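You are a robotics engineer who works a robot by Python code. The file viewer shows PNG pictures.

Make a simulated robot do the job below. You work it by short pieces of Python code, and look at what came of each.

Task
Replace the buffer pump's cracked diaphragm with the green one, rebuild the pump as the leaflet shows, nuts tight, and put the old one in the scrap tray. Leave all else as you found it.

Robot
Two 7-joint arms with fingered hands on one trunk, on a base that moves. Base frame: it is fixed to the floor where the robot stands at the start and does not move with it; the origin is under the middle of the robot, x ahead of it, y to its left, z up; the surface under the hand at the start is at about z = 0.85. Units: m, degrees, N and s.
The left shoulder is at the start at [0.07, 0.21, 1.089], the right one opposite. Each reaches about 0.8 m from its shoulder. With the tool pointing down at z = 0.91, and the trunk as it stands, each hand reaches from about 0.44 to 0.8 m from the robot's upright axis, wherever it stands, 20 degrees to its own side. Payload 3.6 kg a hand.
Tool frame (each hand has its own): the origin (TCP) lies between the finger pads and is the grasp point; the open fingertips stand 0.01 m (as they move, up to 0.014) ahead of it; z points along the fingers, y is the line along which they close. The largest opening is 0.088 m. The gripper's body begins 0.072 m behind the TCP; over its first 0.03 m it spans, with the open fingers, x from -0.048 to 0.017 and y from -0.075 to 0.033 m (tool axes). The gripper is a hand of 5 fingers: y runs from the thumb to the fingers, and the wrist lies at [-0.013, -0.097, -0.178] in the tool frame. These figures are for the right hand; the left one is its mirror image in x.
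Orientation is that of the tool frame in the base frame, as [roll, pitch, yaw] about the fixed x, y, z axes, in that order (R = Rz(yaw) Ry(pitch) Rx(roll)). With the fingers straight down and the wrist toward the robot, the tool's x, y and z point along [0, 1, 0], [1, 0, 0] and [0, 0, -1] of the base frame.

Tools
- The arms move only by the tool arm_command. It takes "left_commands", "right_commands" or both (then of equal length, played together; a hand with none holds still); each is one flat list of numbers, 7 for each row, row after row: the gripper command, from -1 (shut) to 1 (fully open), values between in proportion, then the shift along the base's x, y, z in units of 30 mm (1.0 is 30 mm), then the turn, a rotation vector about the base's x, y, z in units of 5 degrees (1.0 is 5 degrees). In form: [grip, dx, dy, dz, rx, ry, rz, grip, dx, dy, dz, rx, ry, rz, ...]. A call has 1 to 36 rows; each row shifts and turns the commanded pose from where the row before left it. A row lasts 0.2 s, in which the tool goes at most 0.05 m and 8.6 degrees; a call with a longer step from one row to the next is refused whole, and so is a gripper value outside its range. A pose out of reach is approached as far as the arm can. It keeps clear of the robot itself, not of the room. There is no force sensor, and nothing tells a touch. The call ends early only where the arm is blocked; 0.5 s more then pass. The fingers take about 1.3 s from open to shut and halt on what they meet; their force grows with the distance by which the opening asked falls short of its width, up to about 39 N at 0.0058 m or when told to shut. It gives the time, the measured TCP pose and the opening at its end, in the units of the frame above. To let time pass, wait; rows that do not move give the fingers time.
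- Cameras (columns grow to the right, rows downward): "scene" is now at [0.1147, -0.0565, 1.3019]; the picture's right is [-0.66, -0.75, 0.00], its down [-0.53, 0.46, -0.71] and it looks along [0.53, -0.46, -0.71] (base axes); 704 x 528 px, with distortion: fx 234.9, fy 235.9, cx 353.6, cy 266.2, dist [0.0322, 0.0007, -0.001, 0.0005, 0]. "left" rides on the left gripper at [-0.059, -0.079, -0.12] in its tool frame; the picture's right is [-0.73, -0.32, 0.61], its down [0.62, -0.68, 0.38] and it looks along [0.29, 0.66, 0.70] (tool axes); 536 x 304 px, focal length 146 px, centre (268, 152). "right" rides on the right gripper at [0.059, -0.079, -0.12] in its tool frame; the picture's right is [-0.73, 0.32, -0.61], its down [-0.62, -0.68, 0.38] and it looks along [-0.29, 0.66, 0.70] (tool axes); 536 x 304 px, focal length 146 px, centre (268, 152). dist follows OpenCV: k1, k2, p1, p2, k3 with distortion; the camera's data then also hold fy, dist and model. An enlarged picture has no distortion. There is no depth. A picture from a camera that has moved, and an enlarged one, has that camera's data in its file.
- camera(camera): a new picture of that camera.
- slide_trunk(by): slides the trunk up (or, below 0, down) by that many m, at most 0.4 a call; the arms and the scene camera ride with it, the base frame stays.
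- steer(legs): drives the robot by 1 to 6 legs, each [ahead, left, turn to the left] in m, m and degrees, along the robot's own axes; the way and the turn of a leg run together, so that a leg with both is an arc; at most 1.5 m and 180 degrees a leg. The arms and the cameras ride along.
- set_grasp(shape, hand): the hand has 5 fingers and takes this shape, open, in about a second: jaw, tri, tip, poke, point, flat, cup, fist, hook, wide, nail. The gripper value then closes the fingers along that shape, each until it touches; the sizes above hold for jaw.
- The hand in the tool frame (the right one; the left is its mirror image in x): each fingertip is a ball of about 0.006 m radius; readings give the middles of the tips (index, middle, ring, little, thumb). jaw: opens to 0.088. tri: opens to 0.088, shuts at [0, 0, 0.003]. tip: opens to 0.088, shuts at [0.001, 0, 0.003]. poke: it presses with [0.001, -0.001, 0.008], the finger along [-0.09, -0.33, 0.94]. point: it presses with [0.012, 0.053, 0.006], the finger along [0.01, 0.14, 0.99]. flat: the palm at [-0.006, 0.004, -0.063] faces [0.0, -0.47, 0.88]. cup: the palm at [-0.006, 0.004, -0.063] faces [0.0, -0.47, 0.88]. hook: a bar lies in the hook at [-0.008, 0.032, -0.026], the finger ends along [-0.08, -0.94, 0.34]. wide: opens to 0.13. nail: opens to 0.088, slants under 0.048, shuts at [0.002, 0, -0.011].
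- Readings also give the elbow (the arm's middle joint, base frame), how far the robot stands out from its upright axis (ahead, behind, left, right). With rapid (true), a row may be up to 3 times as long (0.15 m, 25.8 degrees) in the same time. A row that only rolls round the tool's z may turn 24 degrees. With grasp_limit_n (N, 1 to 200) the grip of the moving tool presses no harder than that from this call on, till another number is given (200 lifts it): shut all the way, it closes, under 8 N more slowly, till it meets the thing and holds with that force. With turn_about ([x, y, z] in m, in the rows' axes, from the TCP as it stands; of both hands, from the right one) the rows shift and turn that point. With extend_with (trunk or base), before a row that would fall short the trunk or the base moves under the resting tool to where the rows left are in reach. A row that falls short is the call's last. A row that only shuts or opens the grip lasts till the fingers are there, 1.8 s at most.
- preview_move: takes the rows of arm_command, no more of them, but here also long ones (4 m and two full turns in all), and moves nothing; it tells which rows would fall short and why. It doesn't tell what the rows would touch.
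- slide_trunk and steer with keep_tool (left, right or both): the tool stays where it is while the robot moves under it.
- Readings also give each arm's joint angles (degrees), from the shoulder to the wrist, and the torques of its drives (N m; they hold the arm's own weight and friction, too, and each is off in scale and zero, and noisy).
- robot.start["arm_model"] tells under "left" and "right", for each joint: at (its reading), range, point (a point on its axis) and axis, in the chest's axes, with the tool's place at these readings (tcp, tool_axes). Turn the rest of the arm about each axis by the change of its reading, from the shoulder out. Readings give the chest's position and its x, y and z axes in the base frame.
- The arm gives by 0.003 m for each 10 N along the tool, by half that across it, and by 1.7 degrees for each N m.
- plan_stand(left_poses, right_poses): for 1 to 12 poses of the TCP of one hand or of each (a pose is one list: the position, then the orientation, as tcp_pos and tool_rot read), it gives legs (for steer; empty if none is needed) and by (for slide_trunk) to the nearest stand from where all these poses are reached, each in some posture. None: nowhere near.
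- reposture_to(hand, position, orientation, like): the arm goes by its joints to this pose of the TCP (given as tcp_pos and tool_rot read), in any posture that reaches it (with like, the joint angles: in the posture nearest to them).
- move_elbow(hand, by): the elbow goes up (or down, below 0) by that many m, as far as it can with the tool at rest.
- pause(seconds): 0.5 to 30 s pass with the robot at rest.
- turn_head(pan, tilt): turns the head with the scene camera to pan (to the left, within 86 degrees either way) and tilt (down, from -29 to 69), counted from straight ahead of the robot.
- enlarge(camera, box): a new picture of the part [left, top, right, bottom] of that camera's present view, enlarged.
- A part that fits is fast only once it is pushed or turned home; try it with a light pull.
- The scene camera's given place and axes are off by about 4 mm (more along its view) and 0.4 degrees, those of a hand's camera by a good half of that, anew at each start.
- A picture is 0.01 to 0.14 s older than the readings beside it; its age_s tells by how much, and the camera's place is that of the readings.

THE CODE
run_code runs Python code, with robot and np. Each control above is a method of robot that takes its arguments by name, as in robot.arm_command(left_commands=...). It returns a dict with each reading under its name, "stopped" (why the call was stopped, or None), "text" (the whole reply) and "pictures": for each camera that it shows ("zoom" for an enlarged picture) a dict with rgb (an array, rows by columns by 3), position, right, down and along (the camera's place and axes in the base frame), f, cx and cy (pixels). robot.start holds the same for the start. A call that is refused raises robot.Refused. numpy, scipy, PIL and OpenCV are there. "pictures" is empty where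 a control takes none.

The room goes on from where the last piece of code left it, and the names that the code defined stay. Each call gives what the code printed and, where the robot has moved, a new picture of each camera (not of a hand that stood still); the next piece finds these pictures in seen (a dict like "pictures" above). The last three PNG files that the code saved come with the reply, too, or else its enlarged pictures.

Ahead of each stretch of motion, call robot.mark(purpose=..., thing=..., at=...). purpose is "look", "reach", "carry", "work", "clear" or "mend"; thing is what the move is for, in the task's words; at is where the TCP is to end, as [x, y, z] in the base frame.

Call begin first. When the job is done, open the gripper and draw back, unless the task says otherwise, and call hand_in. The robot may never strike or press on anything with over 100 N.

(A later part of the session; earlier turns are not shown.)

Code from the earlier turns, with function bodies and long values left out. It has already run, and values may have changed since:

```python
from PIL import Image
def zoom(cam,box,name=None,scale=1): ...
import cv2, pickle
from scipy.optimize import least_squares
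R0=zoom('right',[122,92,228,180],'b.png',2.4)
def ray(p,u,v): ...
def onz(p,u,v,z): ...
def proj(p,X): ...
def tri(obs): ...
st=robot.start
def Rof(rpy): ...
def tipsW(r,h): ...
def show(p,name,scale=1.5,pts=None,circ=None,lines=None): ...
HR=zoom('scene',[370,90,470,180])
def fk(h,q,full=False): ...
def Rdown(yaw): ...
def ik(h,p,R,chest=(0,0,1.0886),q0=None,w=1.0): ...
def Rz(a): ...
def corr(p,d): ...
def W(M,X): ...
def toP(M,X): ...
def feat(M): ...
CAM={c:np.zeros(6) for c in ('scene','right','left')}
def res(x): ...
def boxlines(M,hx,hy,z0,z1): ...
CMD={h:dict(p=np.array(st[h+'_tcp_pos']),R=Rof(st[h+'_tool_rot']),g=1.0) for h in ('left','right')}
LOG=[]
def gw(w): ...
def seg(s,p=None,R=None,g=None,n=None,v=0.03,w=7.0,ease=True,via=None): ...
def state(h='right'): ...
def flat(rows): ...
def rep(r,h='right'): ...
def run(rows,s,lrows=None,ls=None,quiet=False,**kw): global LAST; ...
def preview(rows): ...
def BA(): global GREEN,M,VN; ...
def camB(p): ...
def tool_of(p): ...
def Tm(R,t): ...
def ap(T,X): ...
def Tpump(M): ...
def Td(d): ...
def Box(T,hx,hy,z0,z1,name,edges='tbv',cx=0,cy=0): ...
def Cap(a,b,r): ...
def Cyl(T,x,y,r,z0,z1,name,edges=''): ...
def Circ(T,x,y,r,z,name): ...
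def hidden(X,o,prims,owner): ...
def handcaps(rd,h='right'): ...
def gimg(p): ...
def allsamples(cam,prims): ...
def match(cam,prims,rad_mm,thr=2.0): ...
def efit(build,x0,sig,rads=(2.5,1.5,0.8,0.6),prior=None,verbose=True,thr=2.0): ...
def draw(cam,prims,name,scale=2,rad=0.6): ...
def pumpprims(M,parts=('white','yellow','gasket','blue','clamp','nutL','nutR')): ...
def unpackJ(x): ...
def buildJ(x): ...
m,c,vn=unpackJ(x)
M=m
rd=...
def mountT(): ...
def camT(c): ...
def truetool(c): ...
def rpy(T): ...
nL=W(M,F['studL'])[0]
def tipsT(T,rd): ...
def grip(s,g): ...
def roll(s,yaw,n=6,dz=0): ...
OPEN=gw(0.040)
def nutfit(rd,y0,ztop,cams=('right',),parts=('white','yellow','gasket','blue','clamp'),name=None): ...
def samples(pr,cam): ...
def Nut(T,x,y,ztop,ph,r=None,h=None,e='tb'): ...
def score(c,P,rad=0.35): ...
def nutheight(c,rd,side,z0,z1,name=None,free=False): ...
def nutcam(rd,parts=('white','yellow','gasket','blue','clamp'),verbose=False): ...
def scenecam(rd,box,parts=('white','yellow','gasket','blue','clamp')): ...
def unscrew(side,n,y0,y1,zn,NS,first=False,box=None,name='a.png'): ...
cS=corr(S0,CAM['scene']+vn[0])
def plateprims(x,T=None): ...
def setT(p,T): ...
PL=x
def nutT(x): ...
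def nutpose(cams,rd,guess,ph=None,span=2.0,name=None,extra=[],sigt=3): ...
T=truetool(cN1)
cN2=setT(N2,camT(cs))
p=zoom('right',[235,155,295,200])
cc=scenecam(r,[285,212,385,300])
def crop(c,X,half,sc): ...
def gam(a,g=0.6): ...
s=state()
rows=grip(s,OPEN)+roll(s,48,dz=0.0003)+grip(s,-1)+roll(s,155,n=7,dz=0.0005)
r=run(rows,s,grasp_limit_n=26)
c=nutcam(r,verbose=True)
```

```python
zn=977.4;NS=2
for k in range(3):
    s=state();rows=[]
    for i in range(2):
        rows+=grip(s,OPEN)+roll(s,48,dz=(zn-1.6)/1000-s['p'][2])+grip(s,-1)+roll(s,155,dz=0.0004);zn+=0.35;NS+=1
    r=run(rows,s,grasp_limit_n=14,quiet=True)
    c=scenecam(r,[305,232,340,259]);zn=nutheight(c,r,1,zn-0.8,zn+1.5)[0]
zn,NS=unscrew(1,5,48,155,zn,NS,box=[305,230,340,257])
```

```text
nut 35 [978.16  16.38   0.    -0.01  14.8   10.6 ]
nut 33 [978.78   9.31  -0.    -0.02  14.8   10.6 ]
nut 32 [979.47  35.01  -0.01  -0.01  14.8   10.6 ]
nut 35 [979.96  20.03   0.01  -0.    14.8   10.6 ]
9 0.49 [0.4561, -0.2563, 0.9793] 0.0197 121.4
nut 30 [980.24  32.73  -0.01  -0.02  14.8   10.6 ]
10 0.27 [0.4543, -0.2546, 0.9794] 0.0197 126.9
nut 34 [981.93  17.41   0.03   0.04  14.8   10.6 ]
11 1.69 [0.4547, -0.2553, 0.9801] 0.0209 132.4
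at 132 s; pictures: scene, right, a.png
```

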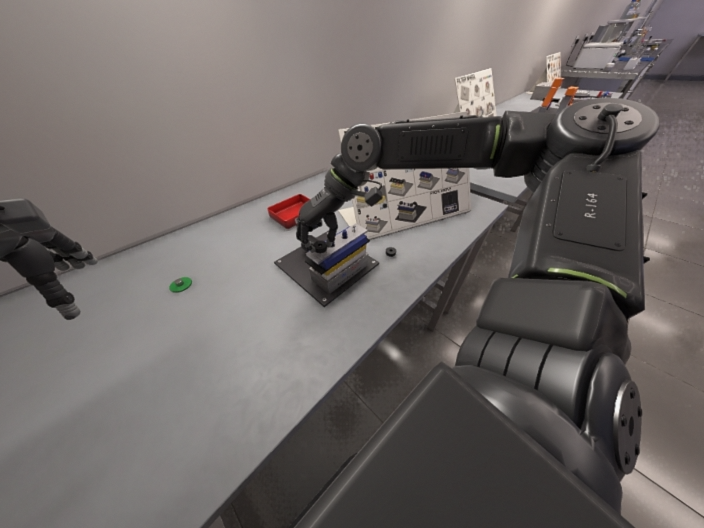

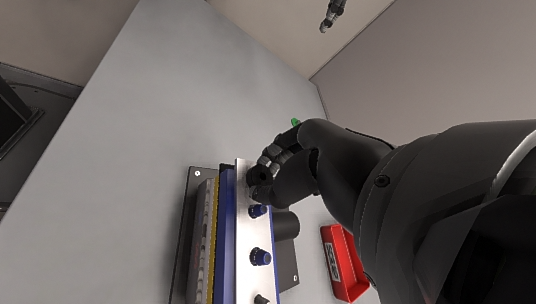

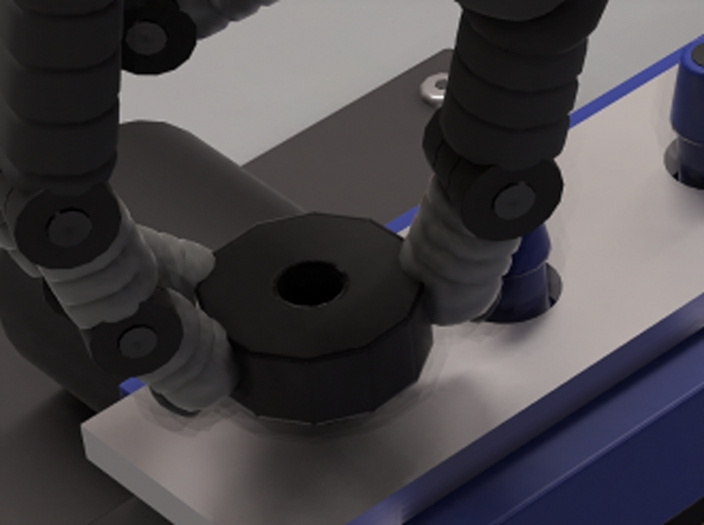

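```python
def pv(pts):
    s=state();rows=[]
    for p,yaw in pts: rows+=seg(s,p,Rdown(yaw),v=0.05,w=15,ease=False)
    print(pts[-1],len(rows),robot.preview_move(right_commands=flat(rows))['text'].split('right fingertips')[0].strip())
for p in ([.545,-.115],[.535,-.115],[.455,-.115],[.44,-.115],[.37,-.56]):
    pv([([.46,-.308,1.0],95),([p[0],p[1],0.99],95),([p[0],p[1],0.862],95)])
for p in ([.385,-.42],[.37,-.23],[.365,-.3]):
    pv([([.455,-.256,1.0],155),([p[0],p[1],0.99],155),([p[0],p[1],0.862],155)])
```

```text
([0.545, -0.115, 0.862], 95) 12 every row is in reach
([0.535, -0.115, 0.862], 95) 12 every row is in reach
([0.455, -0.115, 0.862], 95) 11 every row is in reach
([0.44, -0.115, 0.862], 95) 11 every row is in reach
([0.37, -0.56, 0.862], 95) 13 every row is in reach
([0.385, -0.42, 0.862], 155) 8 every row is in reach
([0.37, -0.23, 0.862], 155) 6 every row is in reach
([0.365, -0.3, 0.862], 155) 7 every row is in reach
at 132 s; pictures: scene
```

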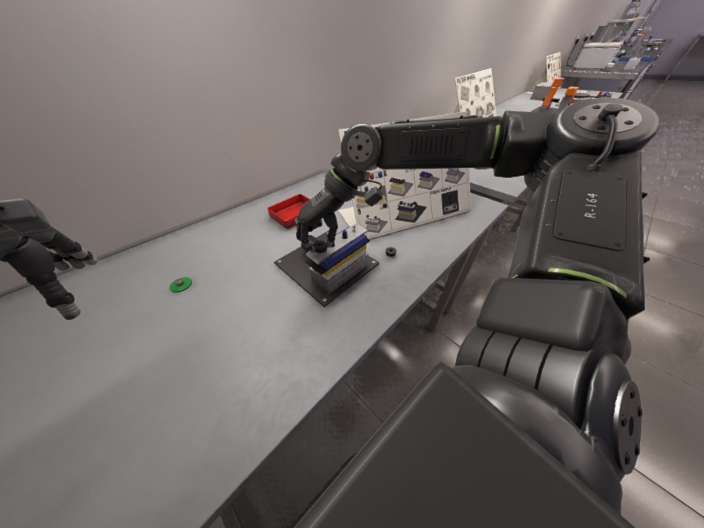

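```python
SPL=np.array([0.378,-0.172])
s=state();p0=s['p'].copy();print(p0)
rows=seg(s,p0+[0,0,0.021],n=4)
rows+=seg(s,[*SPL,0.874],via=[p0+[0,0,0.034],[*SPL,1.03],[*SPL,0.98]],v=0.024)
rows+=seg(s,[*SPL,0.8648],n=3)+grip(s,OPEN)
preview(rows)
robot.mark(purpose='carry',thing='left nut',at=[float(a) for a in s['p']])
r=run(rows,s);PUT_L=state()
N1=zoom('right',[235,155,295,200]);show(N1,'a.png',1.4)
def sbox(X,hw=18):
    uv=proj(corr(robot.camera(camera='scene')['pictures']['scene'],CAM['scene']),np.array(X))[0];h=int(hw*0.75);return [int(uv[0])-hw,int(uv[1])-h,int(uv[0])+hw,int(uv[1])+h]
N2=zoom('scene',sbox(s['p']));show(N2,'b.png',1)
```

```text
[ 0.4562 -0.2554  0.98  ]
every row is in reach
right fingertips at the last pose, as now bent (base frame): [[0.379, -0.155, 0.861], [0.392, -0.163, 0.861], [0.395, -0.186, 0.919], [0.404, -0.191, 0.923], [0.371, -0.19, 0.862]]
t=138.2 right p=[ 0.3781 -0.1729  0.8645] err=[ 0.1 -0.9 -0.3] rot=[179.5, -0.1, 154.6] rerr=[ 0.49 -0.12 -0.4 ] w=0.0397 q=[-43 119  25 135  95 -23  -7] stop=None
at 138 s; pictures: scene, right, a.png, b.png
```

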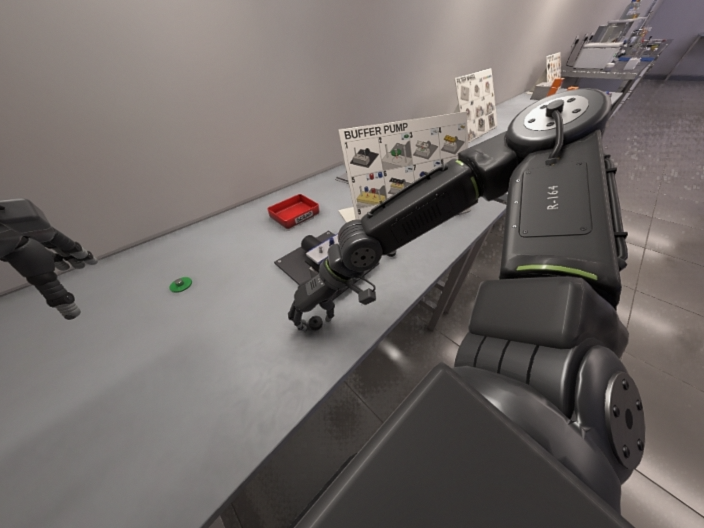

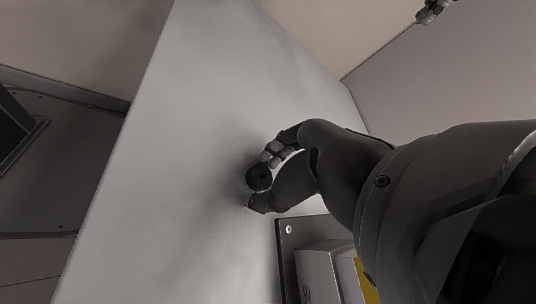

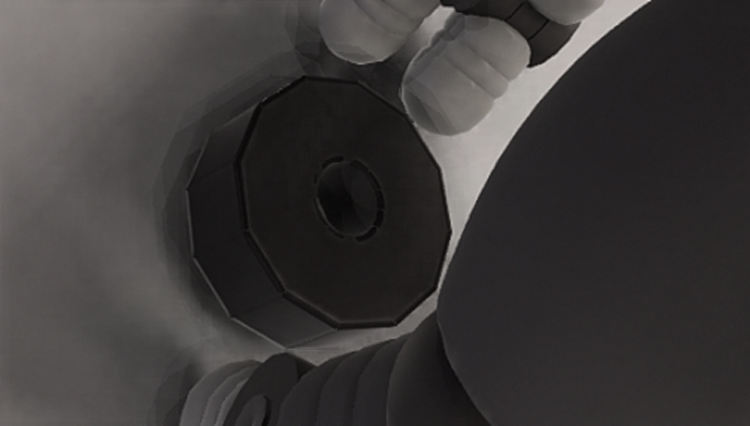

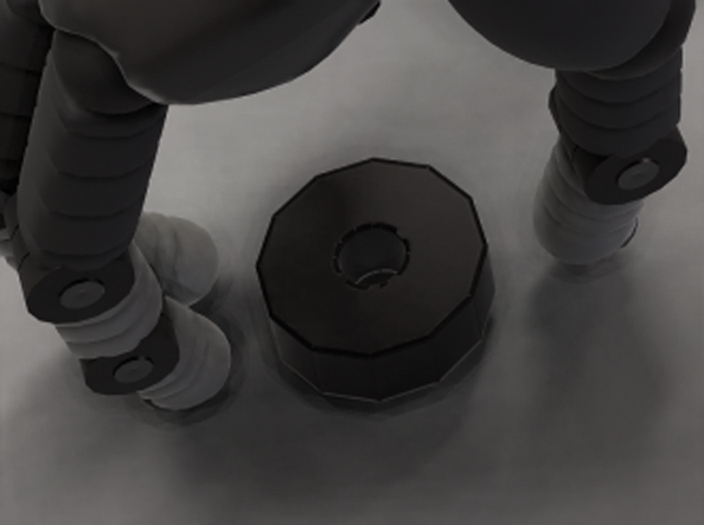

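```python
import glob,os
print(sorted(glob.glob('/workdir/runs/start0/*.png'))[:40])
im=Image.open(sorted(glob.glob('/workdir/runs/start0/*zoom.png'))[5]);print(im.info)
rd=[l for l in LOG if abs(l['time']-71.8)<0.05][0]
T=Tm(Rof(rd['right_tool_rot']),np.array([0.4262,-0.4628,0.8637]));Ti=np.linalg.inv(T)
def intool(c,Ti,u,v,x):
    o,d=ray(c,u,v);o=ap(Ti,o)[0];d=Ti[:3,:3]@d;return ((o+d*(x-o[0])/d[0])*1000).round(1)
for nm,u,v,x in [('ringDIP',460,68,-0.015),('idxPIP',229,236,0.0145),('idxDIP',240,346,0.013),('thumbIP',705,268,0.008)]: print(nm,intool(cN2,Ti,u/1.2,v/1.2,x))
print(rd['right_fingertips'])
p=zoom('scene',[280,265,350,340]);show(p,'a.png',1.4)
```

```text
['/workdir/runs/start0/a.png', '/workdir/runs/start0/b.png', '/workdir/runs/start0/c.png']
Traceback (most recent call last):
  File "code37", line 3, in <module>
    im=Image.open(sorted(glob.glob('/workdir/runs/start0/*zoom.png'))[5]);print(im.info)
                  ~~~~~~~~~~~~~~~~~~~~~~~~~~~~~~~~~~~~~~~~~~~~~~~~~~~^^^
IndexError: list index out of range
at 138 s; pictures: none, as the robot has not moved
```

```python
rd=[l for l in LOG if abs(l['time']-71.8)<0.05][0]
T=Tm(Rof(rd['right_tool_rot']),np.array([0.4262,-0.4628,0.8637]));Ti=np.linalg.inv(T)
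def intool(c,Ti,u,v,x):
    o,d=ray(c,u,v);o=ap(Ti,o)[0];d=Ti[:3,:3]@d;return ((o+d*(x-o[0])/d[0])*1000).round(1)
for nm,u,v,x in [('ringDIP',460,68,-0.015),('idxPIP',229,236,0.0145),('idxDIP',240,346,0.013),('thumbIP',705,268,0.008)]: print(nm,intool(cN2,Ti,u/1.2,v/1.2,x))
print(rd['right_fingertips'])
c=corr(HR,CAM['scene']+vn[0]);Ti=np.linalg.inv(truetool(corr(R0,CAM['right']+vn[1])))
for nm,u,v,x in [('jaw idxPIP',277,472,0.0135),('idxDIP',244,560,0.011),('idxMCP',342,280,0.018),('thumbIP',609,661,0.008),('thumbMCP',615,490,0.004),('palm edge',420,333,0.015),('thumb inner',516,320,0.002),('thumb inner2',566,490,0.002)]: print(nm,intool(c,Ti,u/1.5,v/1.5,x))
p=zoom('scene',[280,265,350,340]);show(p,'a.png',1.4)
```

```text
ringDIP [-15.   -1.4 -34.2]
idxPIP [ 14.5  33.8 -29.3]
idxDIP [13.  30.2 -7.9]
thumbIP [  8.  -34.4 -16.6]
[[0.0081, 0.0268, 0.003], [-0.0065, 0.0263, 0.0048], [-0.0205, -0.0061, -0.0469], [-0.0312, -0.0066, -0.0519], [-0.0008, -0.0268, 0.0025]]
jaw idxPIP [ 13.5  38.1 -30.8]
idxDIP [ 11.   46.8 -10.7]
idxMCP [ 18.   23.3 -68.6]
thumbIP [  8.  -43.3 -15.8]
thumbMCP [  4.  -34.4 -43.1]
palm edge [ 15.    6.  -62.7]
thumb inner [  2.   -5.3 -64.8]
thumb inner2 [  2.  -22.8 -39.8]
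at 138 s; pictures: a.png
```

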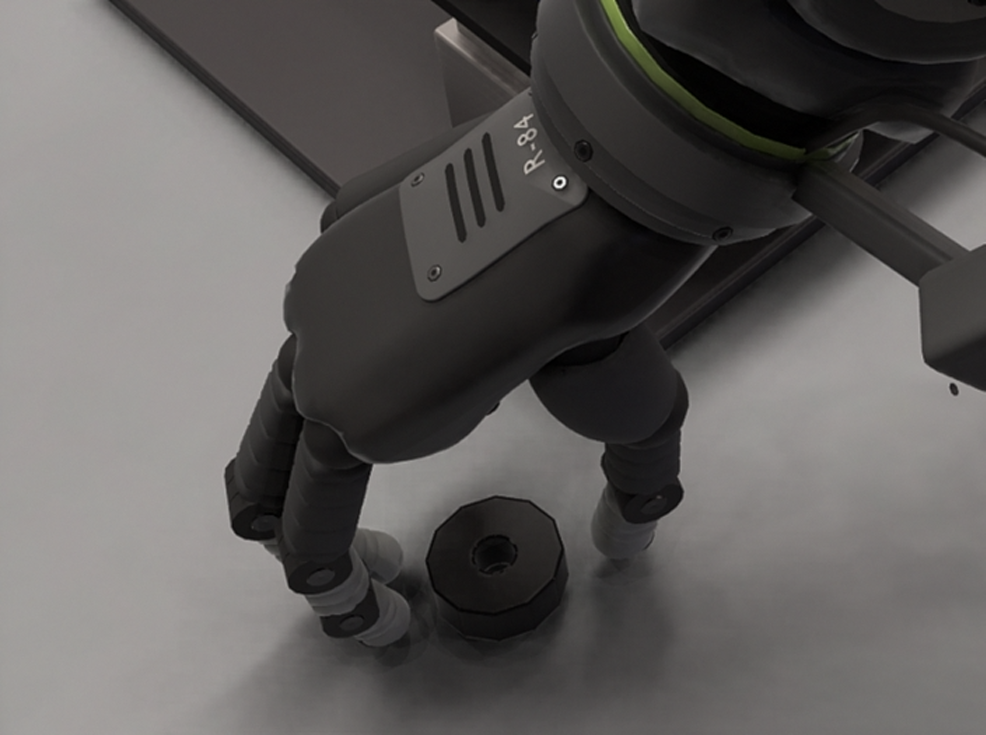

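```python
NUTL_T=nutpose([corr(N1,CAM['right']),corr(N2,CAM['scene'])],r,[378,-172,866],sigt=0.3)
PC=np.array([M['px'],M['py']])/1000;YAW=90+M['yaw']
s=state();p0=s['p'].copy()
rows=seg(s,p0+[0,0,0.02],n=2,ease=False)
s['g']=gw(0.074)
rows+=seg(s,[*PC,0.992],Rdown(YAW),via=[p0+[0,0,0.15],[0.40,-0.21,1.03],[PC[0],PC[1]+0.01,1.045]],v=0.026)
rows+=seg(s,[*PC,0.9555],n=4)
preview(rows)
robot.mark(purpose='reach',thing='blue pump head with clamp plate',at=[float(a) for a in s['p']])
r=run(rows,s);print(r['right_fingertips'])
def pumpcam(rd,parts,boxes=([150,80,290,200],[190,150,330,290]),verbose=True,extra=[]):
    ps=[zoom('right',b) for b in boxes];hc=handcaps(rd)
    x,sd=efit(lambda x:[(corr(q,CAM['right']+x),pumpprims(M,parts)+hc+extra) for q in ps],np.zeros(6),[.7,.7,.7,.08,.08,.08],verbose=verbose,rads=(2,1,.6))
    cs=[corr(p,CAM['right']+x) for p in ps];T=truetool(cs[0])
    if verbose: print('true tool',T[:3,3],rpy(T),'d',((T[:3,3]-CMD['right']['p'])*1000).round(1),sd[:3].round(2))
    return cs
ALL=('white','yellow','gasket','blue','clamp')
cs=pumpcam(r,ALL);draw(cs[0],pumpprims(M,ALL)+handcaps(r),'a.png',2)
p=zoom('scene',[305,200,385,270]);show(p,'b.png',1.4)
```

```text
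nutpose 103 [ 376.14 -172.91  868.79    0.03    0.23   24.65] [0.07 0.05 0.1  0.25 0.23 0.89]
every row is in reach
right fingertips at the last pose, as now bent (base frame): [[0.485, -0.3, 0.952], [0.486, -0.314, 0.952], [0.455, -0.33, 1.002], [0.455, -0.34, 1.008], [0.433, -0.311, 0.952]]
t=142.8 right p=[ 0.4599 -0.3095  0.9543] err=[ 0.2 -1.8 -1.2] rot=[179.6, 0.1, 94.4] rerr=[-0.07 -0.41 -0.35] w=0.0757 q=[-15 114  13 128  76 -46  52] stop=None
[[0.007, 0.0431, 0.0042], [-0.0075, 0.0433, 0.0035], [-0.0214, -0.0058, -0.0461], [-0.0309, -0.0069, -0.0517], [-0.0005, -0.0439, 0.0029]]
n [234, 161] rms 0.57
true tool [ 0.4602 -0.3084  0.9548] [179.74  -0.04  94.37] d [ 0.4 -0.7 -0.7] [0.14 0.14 0.14]
at 143 s; pictures: scene, right, a.png, b.png
```

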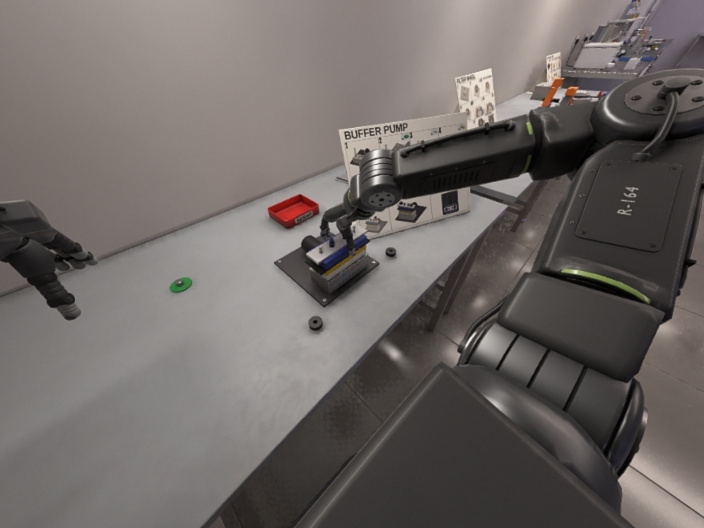

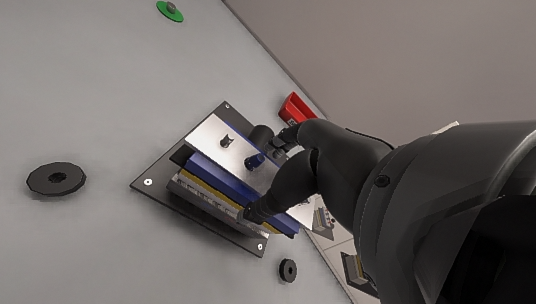

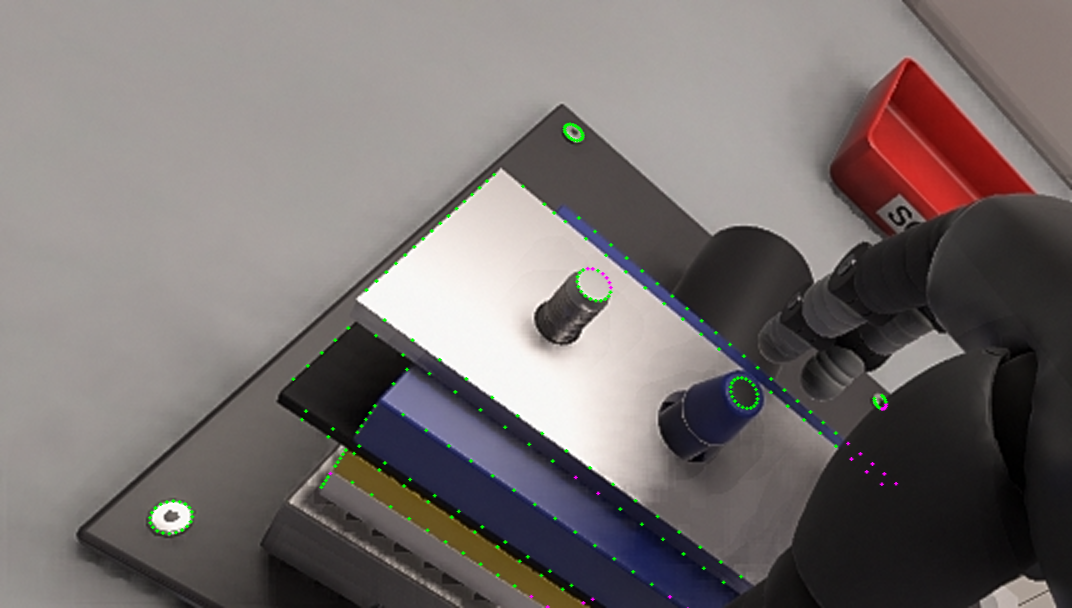

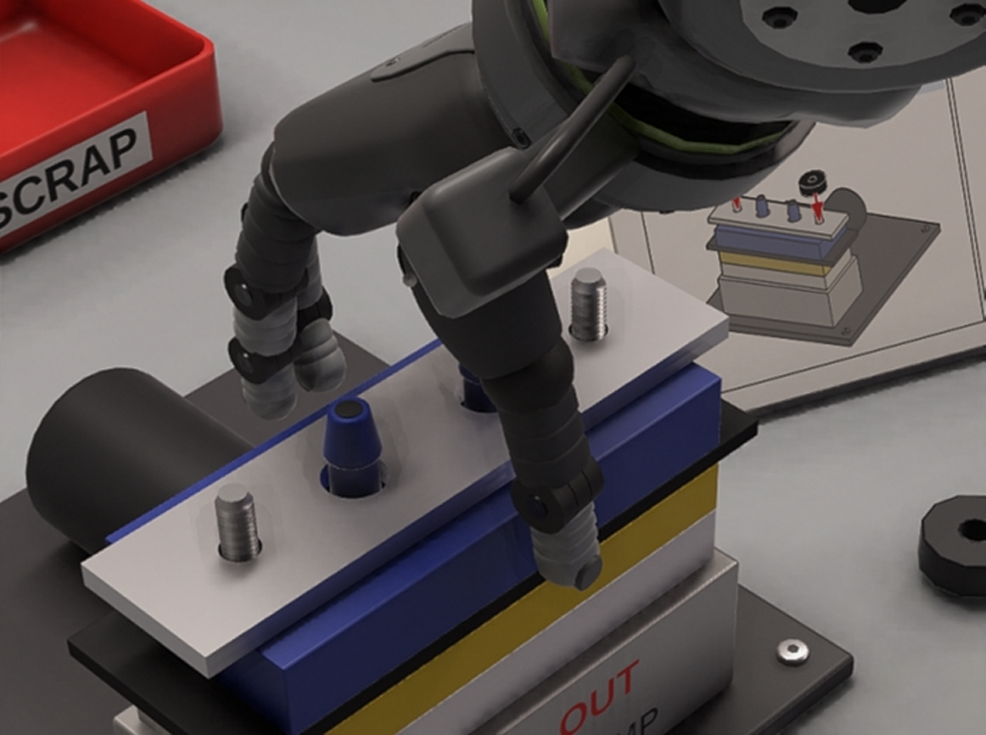

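```python
s=state();rows=seg(s,s['p']+[-0.0002,0.0004,-0.0006],Rdown(YAW+0.2),n=1)+grip(s,-1)+[[-1,0,0,0,0,0,0]]
robot.mark(purpose='work',thing='blue pump head with clamp plate',at=[float(PC[0]),float(PC[1]),1.003])
r=run(rows,s,grasp_limit_n=18);print(r['right_fingertips'],r['right_joint torques']);GRASP_A=state()
cs=pumpcam(r,ALL);TA0=truetool(cs[0]);show(cs[1],'a.png',1.8)
p=zoom('scene',[305,200,385,270]);show(p,'b.png',1.2)
```

```text
t=144.8 right p=[ 0.4602 -0.31    0.9538] err=[ 0.7 -2.7 -1.1] rot=[179.5, 0.1, 94.3] rerr=[-0.06 -0.51 -0.65] w=0.0454 q=[-15 114  13 128  76 -46  53] stop=None
[[0.0067, 0.0278, 0.0031], [-0.0079, 0.0292, 0.0031], [-0.0215, -0.0056, -0.0493], [-0.0296, -0.0076, -0.0545], [-0.0009, -0.0297, 0.0034]] [5.06, 12.07, 4.15, -0.53, 0.05, 0.48, 0.08]
n [207, 157] rms 0.92
true tool [ 0.4604 -0.3095  0.9539] [179.56  -0.15  94.31] d [ 0.9 -2.2 -1. ] [0.17 0.14 0.16]
at 145 s; pictures: scene, right, a.png, b.png
```

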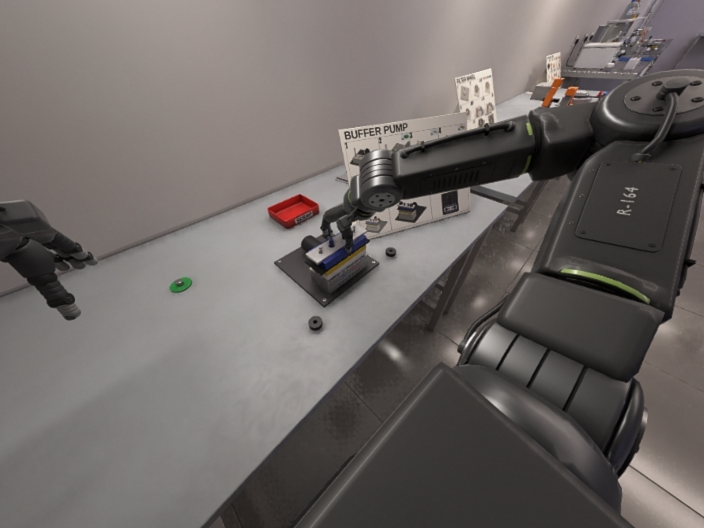

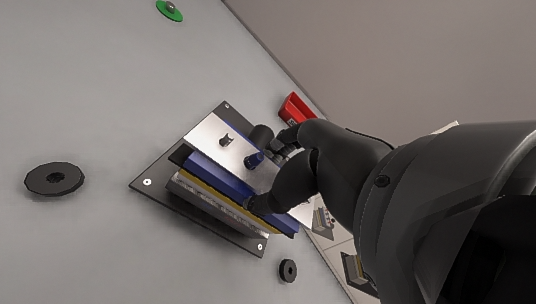

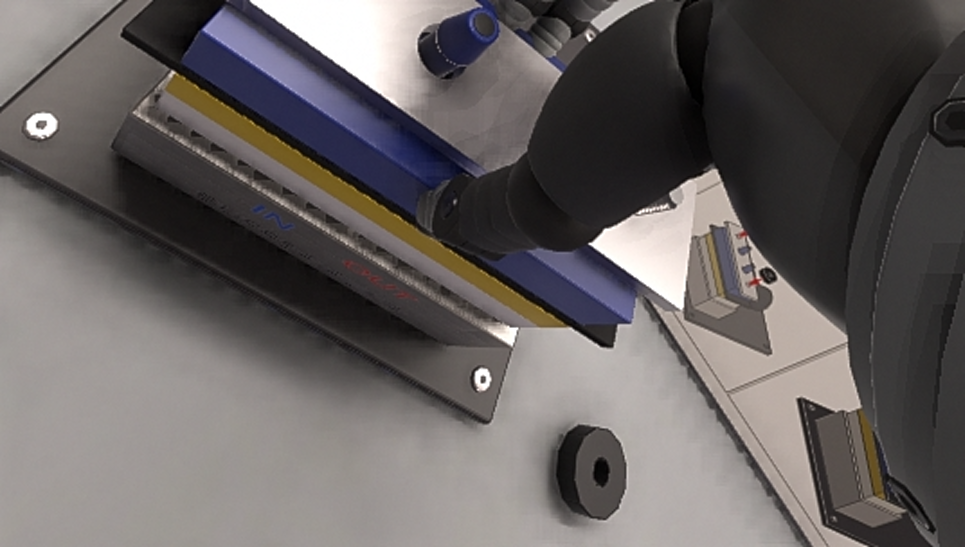

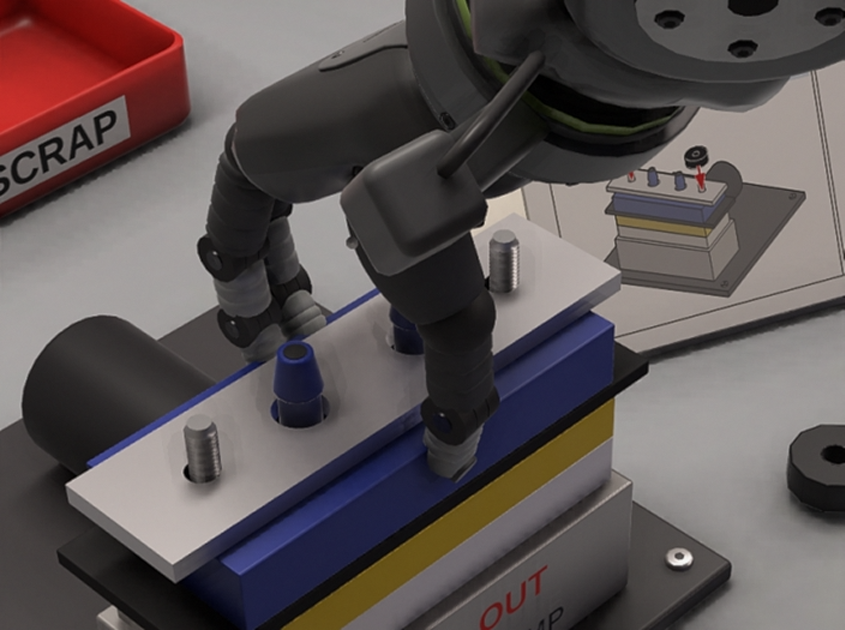

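```python
ZC={'white':lambda:(M['zb']+M['zw'])/2,'yellow':lambda:(M['zw']+M['zy'])/2,'gasket':lambda:(M['zy']+M['zg'])/2,'blue':lambda:(M['zg']+M['zh'])/2,'clamp':lambda:(M['zh']+M['zc'])/2}
def partT(name,d):
    """pose of a part: d = shift (mm) and turn (deg) about its own centre, in pump axes"""
    C=Tm(np.eye(3),[0,0,ZC[name]()/1000]);return Tpump(M)@C@Td(d)@np.linalg.inv(C)
def part(name,T,top=False):
    if name=='white': return [Box(T,M['hx'],M['hy'],M['zb'],M['zw'],name,'tvb')]
    if name=='yellow': return [Box(T,M['hx'],M['hy'],M['zw'],M['zy'],name,'vb')]
    if name=='gasket': return [Box(T,M['gx'],M['gy'],M['zy'],M['zg'],name,'tbv')]
    if name=='clamp': return [Box(T,M['cx'],M['cy'],M['zh'],M['zc'],name,'tbv')]+[Circ(T,0,y,4.55,M['zc'],'hole') for y in (-M['s'],M['s'])]
    P=[Box(T,M['hx'],M['hy'],M['zg'],M['zh'],name,'tvb')]
    for y in (-M['n'],M['n']): P+=[Cyl(T,0,y,6,M['zh'],M['zn']-4,'nip'),Circ(T,0,y,M['rn'],M['zn'],'niptop')]
    return P
def fixedprims():
    T=Tpump(M);P=pumpprims(M,())
    P+=[Cyl(T,0,y,4,M['zb'],M['zs']-2,'stud') for y in (-M['s'],M['s'])]
    P+=[Box(T,(PL[1]-PL[0])/2,PL[2],PL[3],PL[4],'plate','',cx=(PL[0]+PL[1])/2)]
    return P
def camcap(rd):
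    T=Tm(Rof(rd['right_tool_rot']),np.array(rd['right_tcp_pos']));return [Cap(ap(T,[0.061,-0.083,-0.127])[0],ap(T,[0.0,-0.06,-0.13])[0],0.021)]
def multi(rd,groups,static,init,rboxes,sboxes,sig=[2,2,2,1.5,1.5,1.5],names='ab',rads=(2.5,1.5,.8,.5),pics=None,sc=(1.8,1.3)):
    """groups: list of lists of part names that move as one; init: their 6-vectors about the first part's centre"""
    if pics is None: pics=([zoom('right',b) for b in rboxes],[zoom('scene',b) for b in sboxes])
    rp,sp=pics;hc=handcaps(rd);cc=camcap(rd);fx=fixedprims()+static
    def prims(x):
        P=list(fx)
        for i,g in enumerate(groups):
            T=partT(g[0],x[12+6*i:18+6*i])
            for n in g: P+=part(n,T)
        return P
    def build(x):
        P=prims(x);return [(corr(p,CAM['right']+x[:6]),P+hc) for p in rp]+[(corr(p,CAM['scene']+x[6:12]),P+hc+cc) for p in sp]
    x,sd=efit(build,np.r_[np.zeros(12),np.ravel(init)],np.r_[[.7,.7,.7,.08,.08,.08]*2,np.tile(sig,len(groups))],rads=rads)
    b=build(x);T=truetool(b[0][0]);print('true tool',T[:3,3],rpy(T),'d',((T[:3,3]-CMD['right']['p'])*1000).round(1),'cams',x[:12].round(2))
    for i,g in enumerate(groups): print(g,x[12+6*i:18+6*i].round(2),'sd',sd[12+6*i:18+6*i].round(2))
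    if 'a' in names: draw(*b[0],'a.png',sc[0],0.4)
    if 'b' in names and sp: draw(*b[len(rp)],'b.png',sc[1],0.4)
    if 'c' in names: draw(*b[1],'c.png',sc[0],0.4)
    return dict(x=x[12:].reshape(-1,6),T=T,cams=[a[0] for a in b],pics=pics)
STAT=[a for a in pumpprims(M,('white','yellow','gasket')) if a['name'] in ('white','yellow','gasket')]
RB=([165,90,285,195],[215,165,335,270]);SB=([300,215,380,285],[270,245,390,310])
o=multi(r,[['blue'],['clamp']],STAT,np.zeros((2,6)),RB,SB)
```

```text
n [209, 89, 347, 388] rms 0.73
true tool [ 0.4609 -0.3091  0.954 ] [179.62  -0.06  94.34] d [ 1.3 -1.8 -0.9] cams [ 0.67  0.32 -0.38 -0.01 -0.03 -0.   -0.01 -0.71  0.03 -0.04 -0.02  0.11]
['blue'] [ 0.82 -0.08 -1.9  -0.03  1.74  0.02] sd [0.14 0.15 0.19 0.15 0.13 0.11]
['clamp'] [0.6  0.46 0.16 0.13 0.03 0.17] sd [0.11 0.08 0.13 0.07 0.15 0.07]
at 145 s; pictures: a.png, b.png
```

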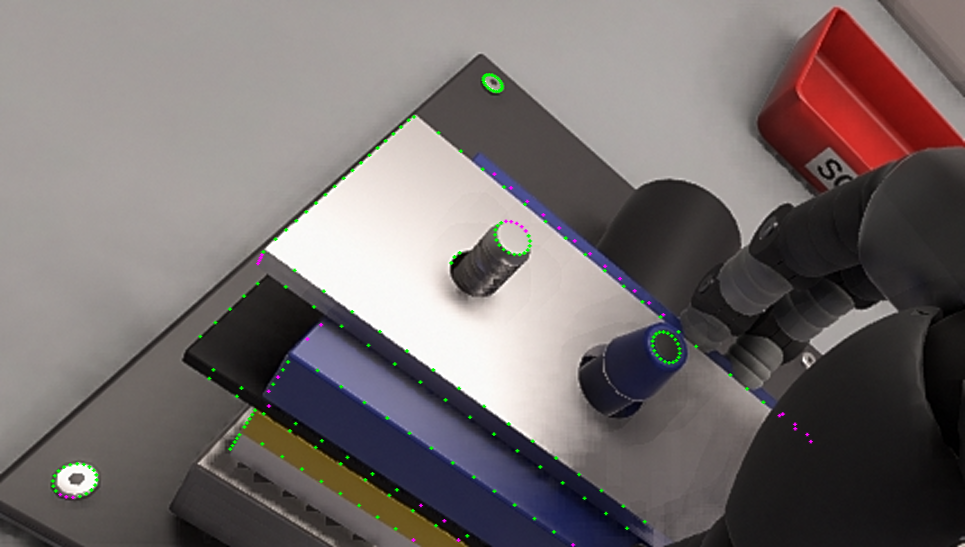

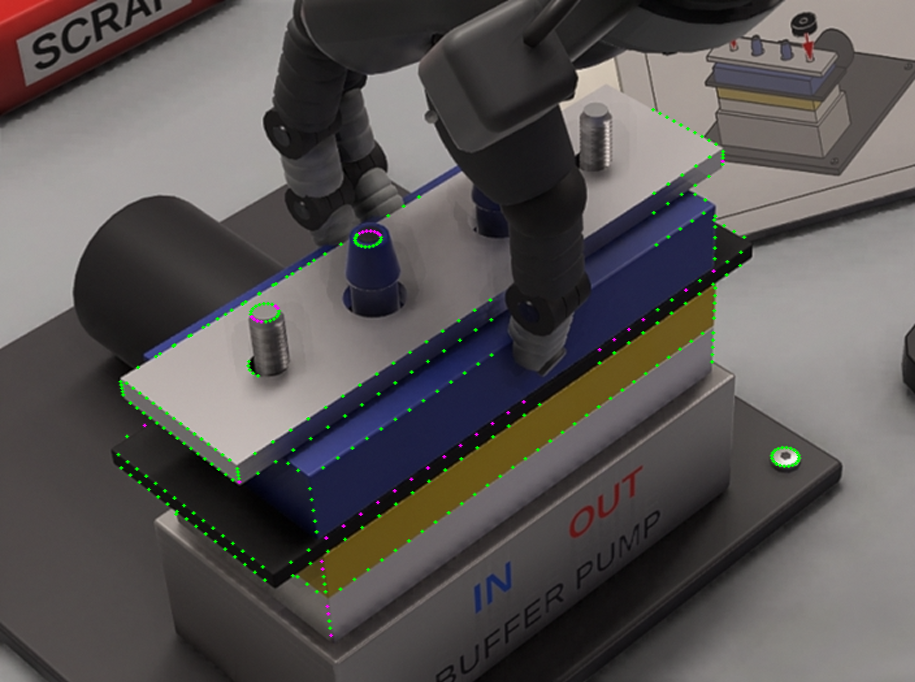

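```python
s=state();rows=[[-1,0,0,0,0,0,0]]+seg(s,s['p']+[-0.0005,0.0005,0.049],n=9)
r=run(rows,s,grasp_limit_n=10);print(r['right_fingertips'],r['right_joint torques'])
p=zoom('scene',[300,195,390,275]);show(p,'a.png',1.4)
p=zoom('right',[165,90,335,270]);show(p,'b.png',2.2)
```

```text
t=147.4 right p=[ 0.4594 -0.3072  1.0047] err=[ 0.4 -0.4  0.8] rot=[179.7, 0.0, 94.4] rerr=[ 0.02 -0.3  -0.55] w=0.0091 q=[ -9 116  15 126  88 -51  46] stop=None
[[0.007, 0.0104, 0.0032], [-0.0073, 0.009, 0.0034], [-0.0208, -0.0053, -0.0455], [-0.0306, -0.0068, -0.052], [-0.0001, -0.0093, 0.0018]] [4.79, 13.18, 3.92, -2.53, -0.21, 0.29, -0.03]
at 148 s; pictures: scene, right, a.png, b.png
```

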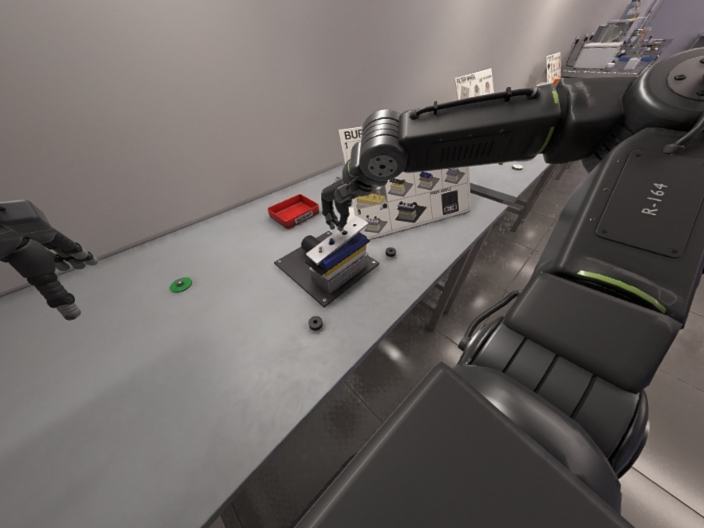

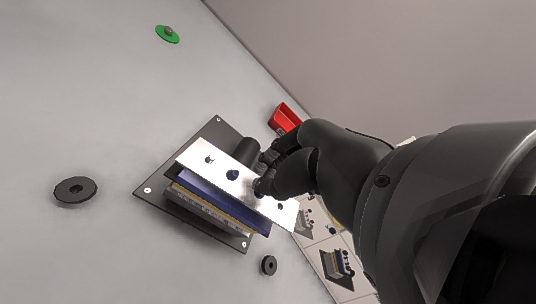

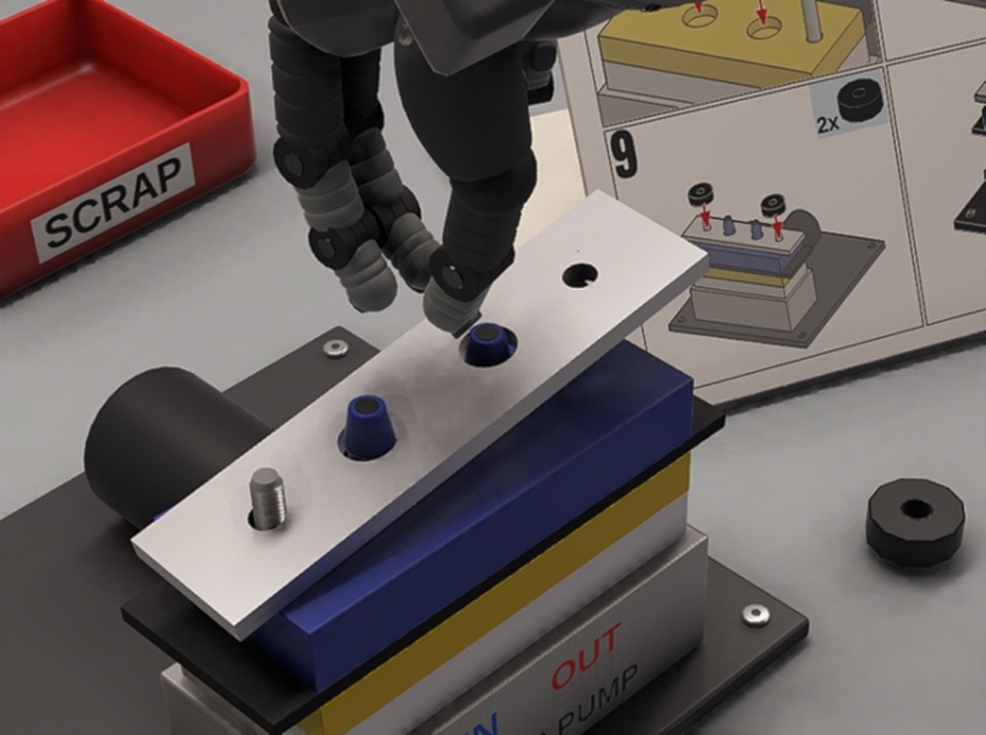

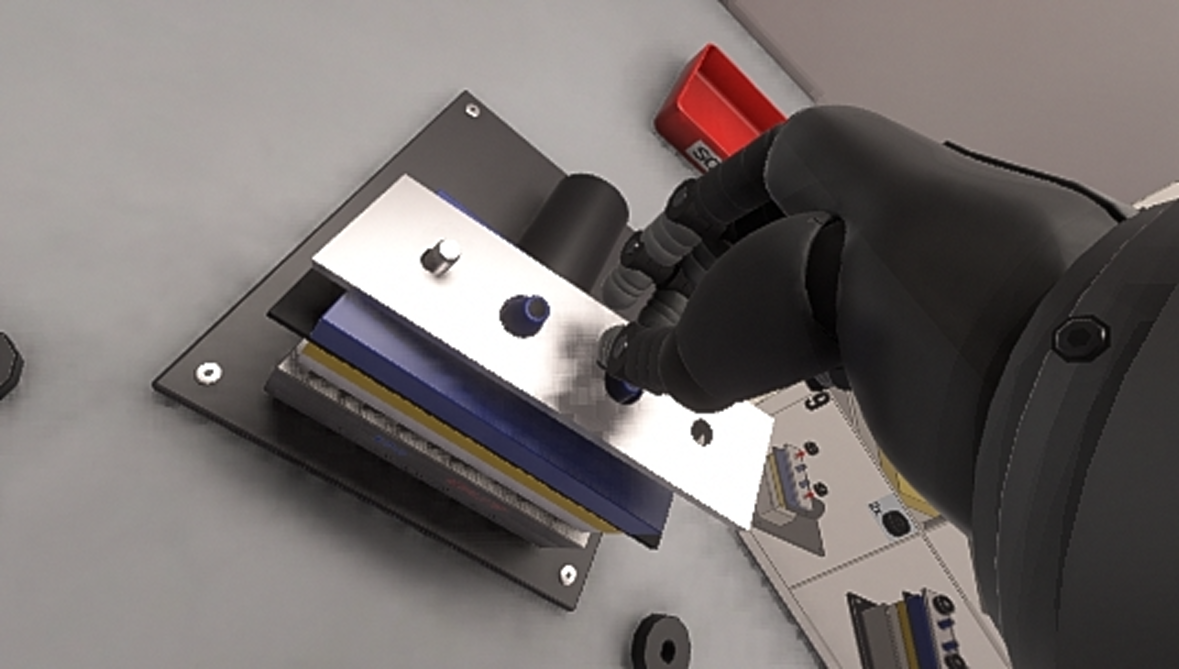

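```python
RB2=([160,115,260,215],[230,165,325,250]);SB2=([300,210,380,280],[270,245,390,310])
pics=([zoom('right',b) for b in RB2],[zoom('scene',b) for b in SB2])
cs_=corr(zoom('scene',[300,195,390,275]),CAM['scene'])
cp=[(131,541),(237,627),(711,255),(598,190)];ob=np.array(cp)/1.4
def f(d): return (proj(cs_,ap(partT('clamp',d),np.array([[M['cx'],M['cy'],M['zc']],[-M['cx'],M['cy'],M['zc']],[-M['cx'],-M['cy'],M['zc']],[M['cx'],-M['cy'],M['zc']]])/1000))-ob).ravel()
s_=least_squares(lambda d:np.r_[f(d),d[0]/2,d[1]/2],[0,0,9,-8,0,0]);print(s_.x,s_.fun.round(1))
o=multi(r,[['blue'],['clamp']],STAT,[[0.3,0.3,0,0,0,0],s_.x],None,None,pics=pics,sig=[1.5,1.5,1,.7,.7,.7],rads=(1.8,1.2,.8,.5))
```

```text
[-1.7952  0.7658 11.4563 -9.9745 -0.5178 -1.9522] [ 0.5 -0.3 -0.2  0.2 -0.7 -0.   0.4  0.  -0.9  0.4]
n [253, 194, 442, 395] rms 0.71
true tool [ 0.4596 -0.3081  1.0046] [179.66  -0.01  94.42] d [ 0.6 -1.3  0.7] cams [ 1.32 -0.66  0.21 -0.04  0.04 -0.02 -0.6  -1.14  0.11 -0.06  0.02  0.08]
['blue'] [-0.2   0.3  -0.55 -0.08  0.04 -0.33] sd [0.11 0.13 0.19 0.11 0.21 0.09]
['clamp'] [ -1.05   0.83  12.16 -10.07  -0.17  -2.2 ] sd [0.09 0.08 0.12 0.08 0.15 0.06]
at 148 s; pictures: a.png, b.png
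```

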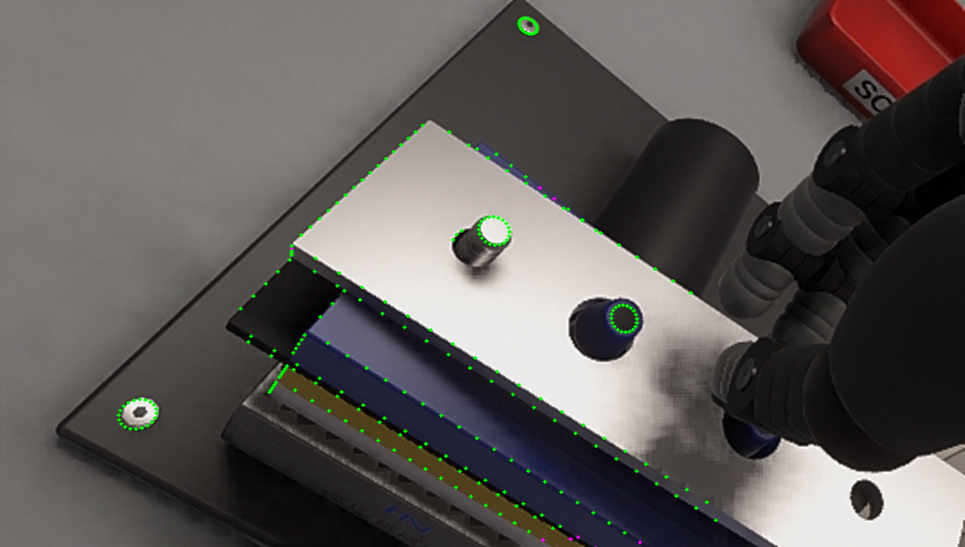

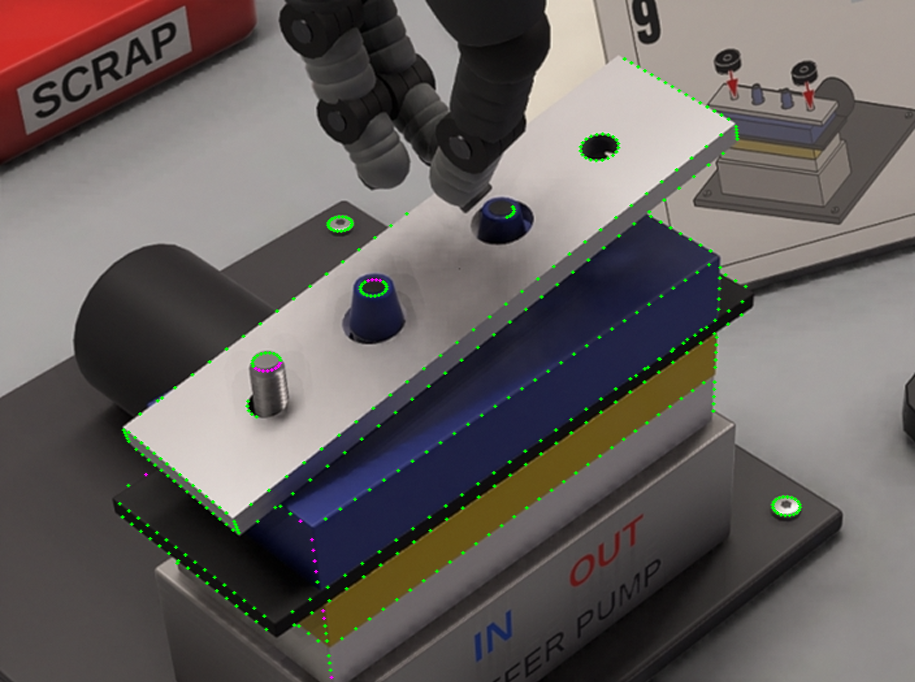

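```python
dC=o['x'][1].copy();TC=partT('clamp',dC)
def toolfor(Tpart,zc,ahead=0.0035,yaw=90):
    R=Tpart[:3,:3]@Rdown(yaw);return ap(Tpart,[0,0,zc/1000])[0]-R[:,2]*ahead,R
p,R=toolfor(TC,ZC['clamp']()-0.3);print(p)
s=state();rows=grip(s,gw(0.056))+seg(s,p+[-0.0003,0.0005,0.0004],R,n=5)
robot.mark(purpose='mend',thing='clamp plate',at=[float(a) for a in p])
r=run(rows,s,grasp_limit_n=15);print(r['right_fingertips'])
o=multi(r,[['blue'],['clamp']],STAT,o['x'],RB,SB2,sig=[.5,.5,.5,.3,.3,.3],rads=(1.8,1.2,.8,.5),names='b')
print('tips in clamp frame',(ap(np.linalg.inv(partT('clamp',o['x'][1]))@o['T'],np.array(r['right_fingertips'])[[0,1,4]])*1000-[0,0,ZC['clamp']()]).round(1))
```

```text
[ 0.4586 -0.3064  0.9744]
t=150.2 right p=[ 0.4588 -0.3064  0.976 ] err=[ 0.5 -0.5  1.2] rot=[179.4, 9.9, 92.0] rerr=[ 0.18 -0.22 -0.48] w=0.0551 q=[-15 123  16 130  73 -52  60] stop=None
[[0.008, 0.0335, 0.004], [-0.0069, 0.0351, 0.0034], [-0.0208, -0.0053, -0.0455], [-0.0306, -0.0068, -0.052], [0.0002, -0.0344, 0.0016]]
n [227, 101, 358, 354] rms 0.67
true tool [ 0.4589 -0.3077  0.9758] [179.54   9.82  92.11] d [ 0.7 -1.8  1. ] cams [ 1.17 -0.78  0.27 -0.02  0.01  0.02 -0.63 -1.04  0.11 -0.06  0.02  0.08]
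['blue'] [-0.04 -0.16 -0.86  0.07  0.12 -0.21] sd [0.14 0.14 0.19 0.1  0.22 0.09]
['clamp'] [ -0.92   0.69  11.99 -10.11  -0.12  -2.22] sd [0.11 0.08 0.14 0.08 0.15 0.08]
tips in clamp frame [[ 33.7   6.4   0.6]
 [ 35.2  -8.5   1.1]
 [-34.2  -1.    2.9]]
at 150 s; pictures: scene, right, b.png
```

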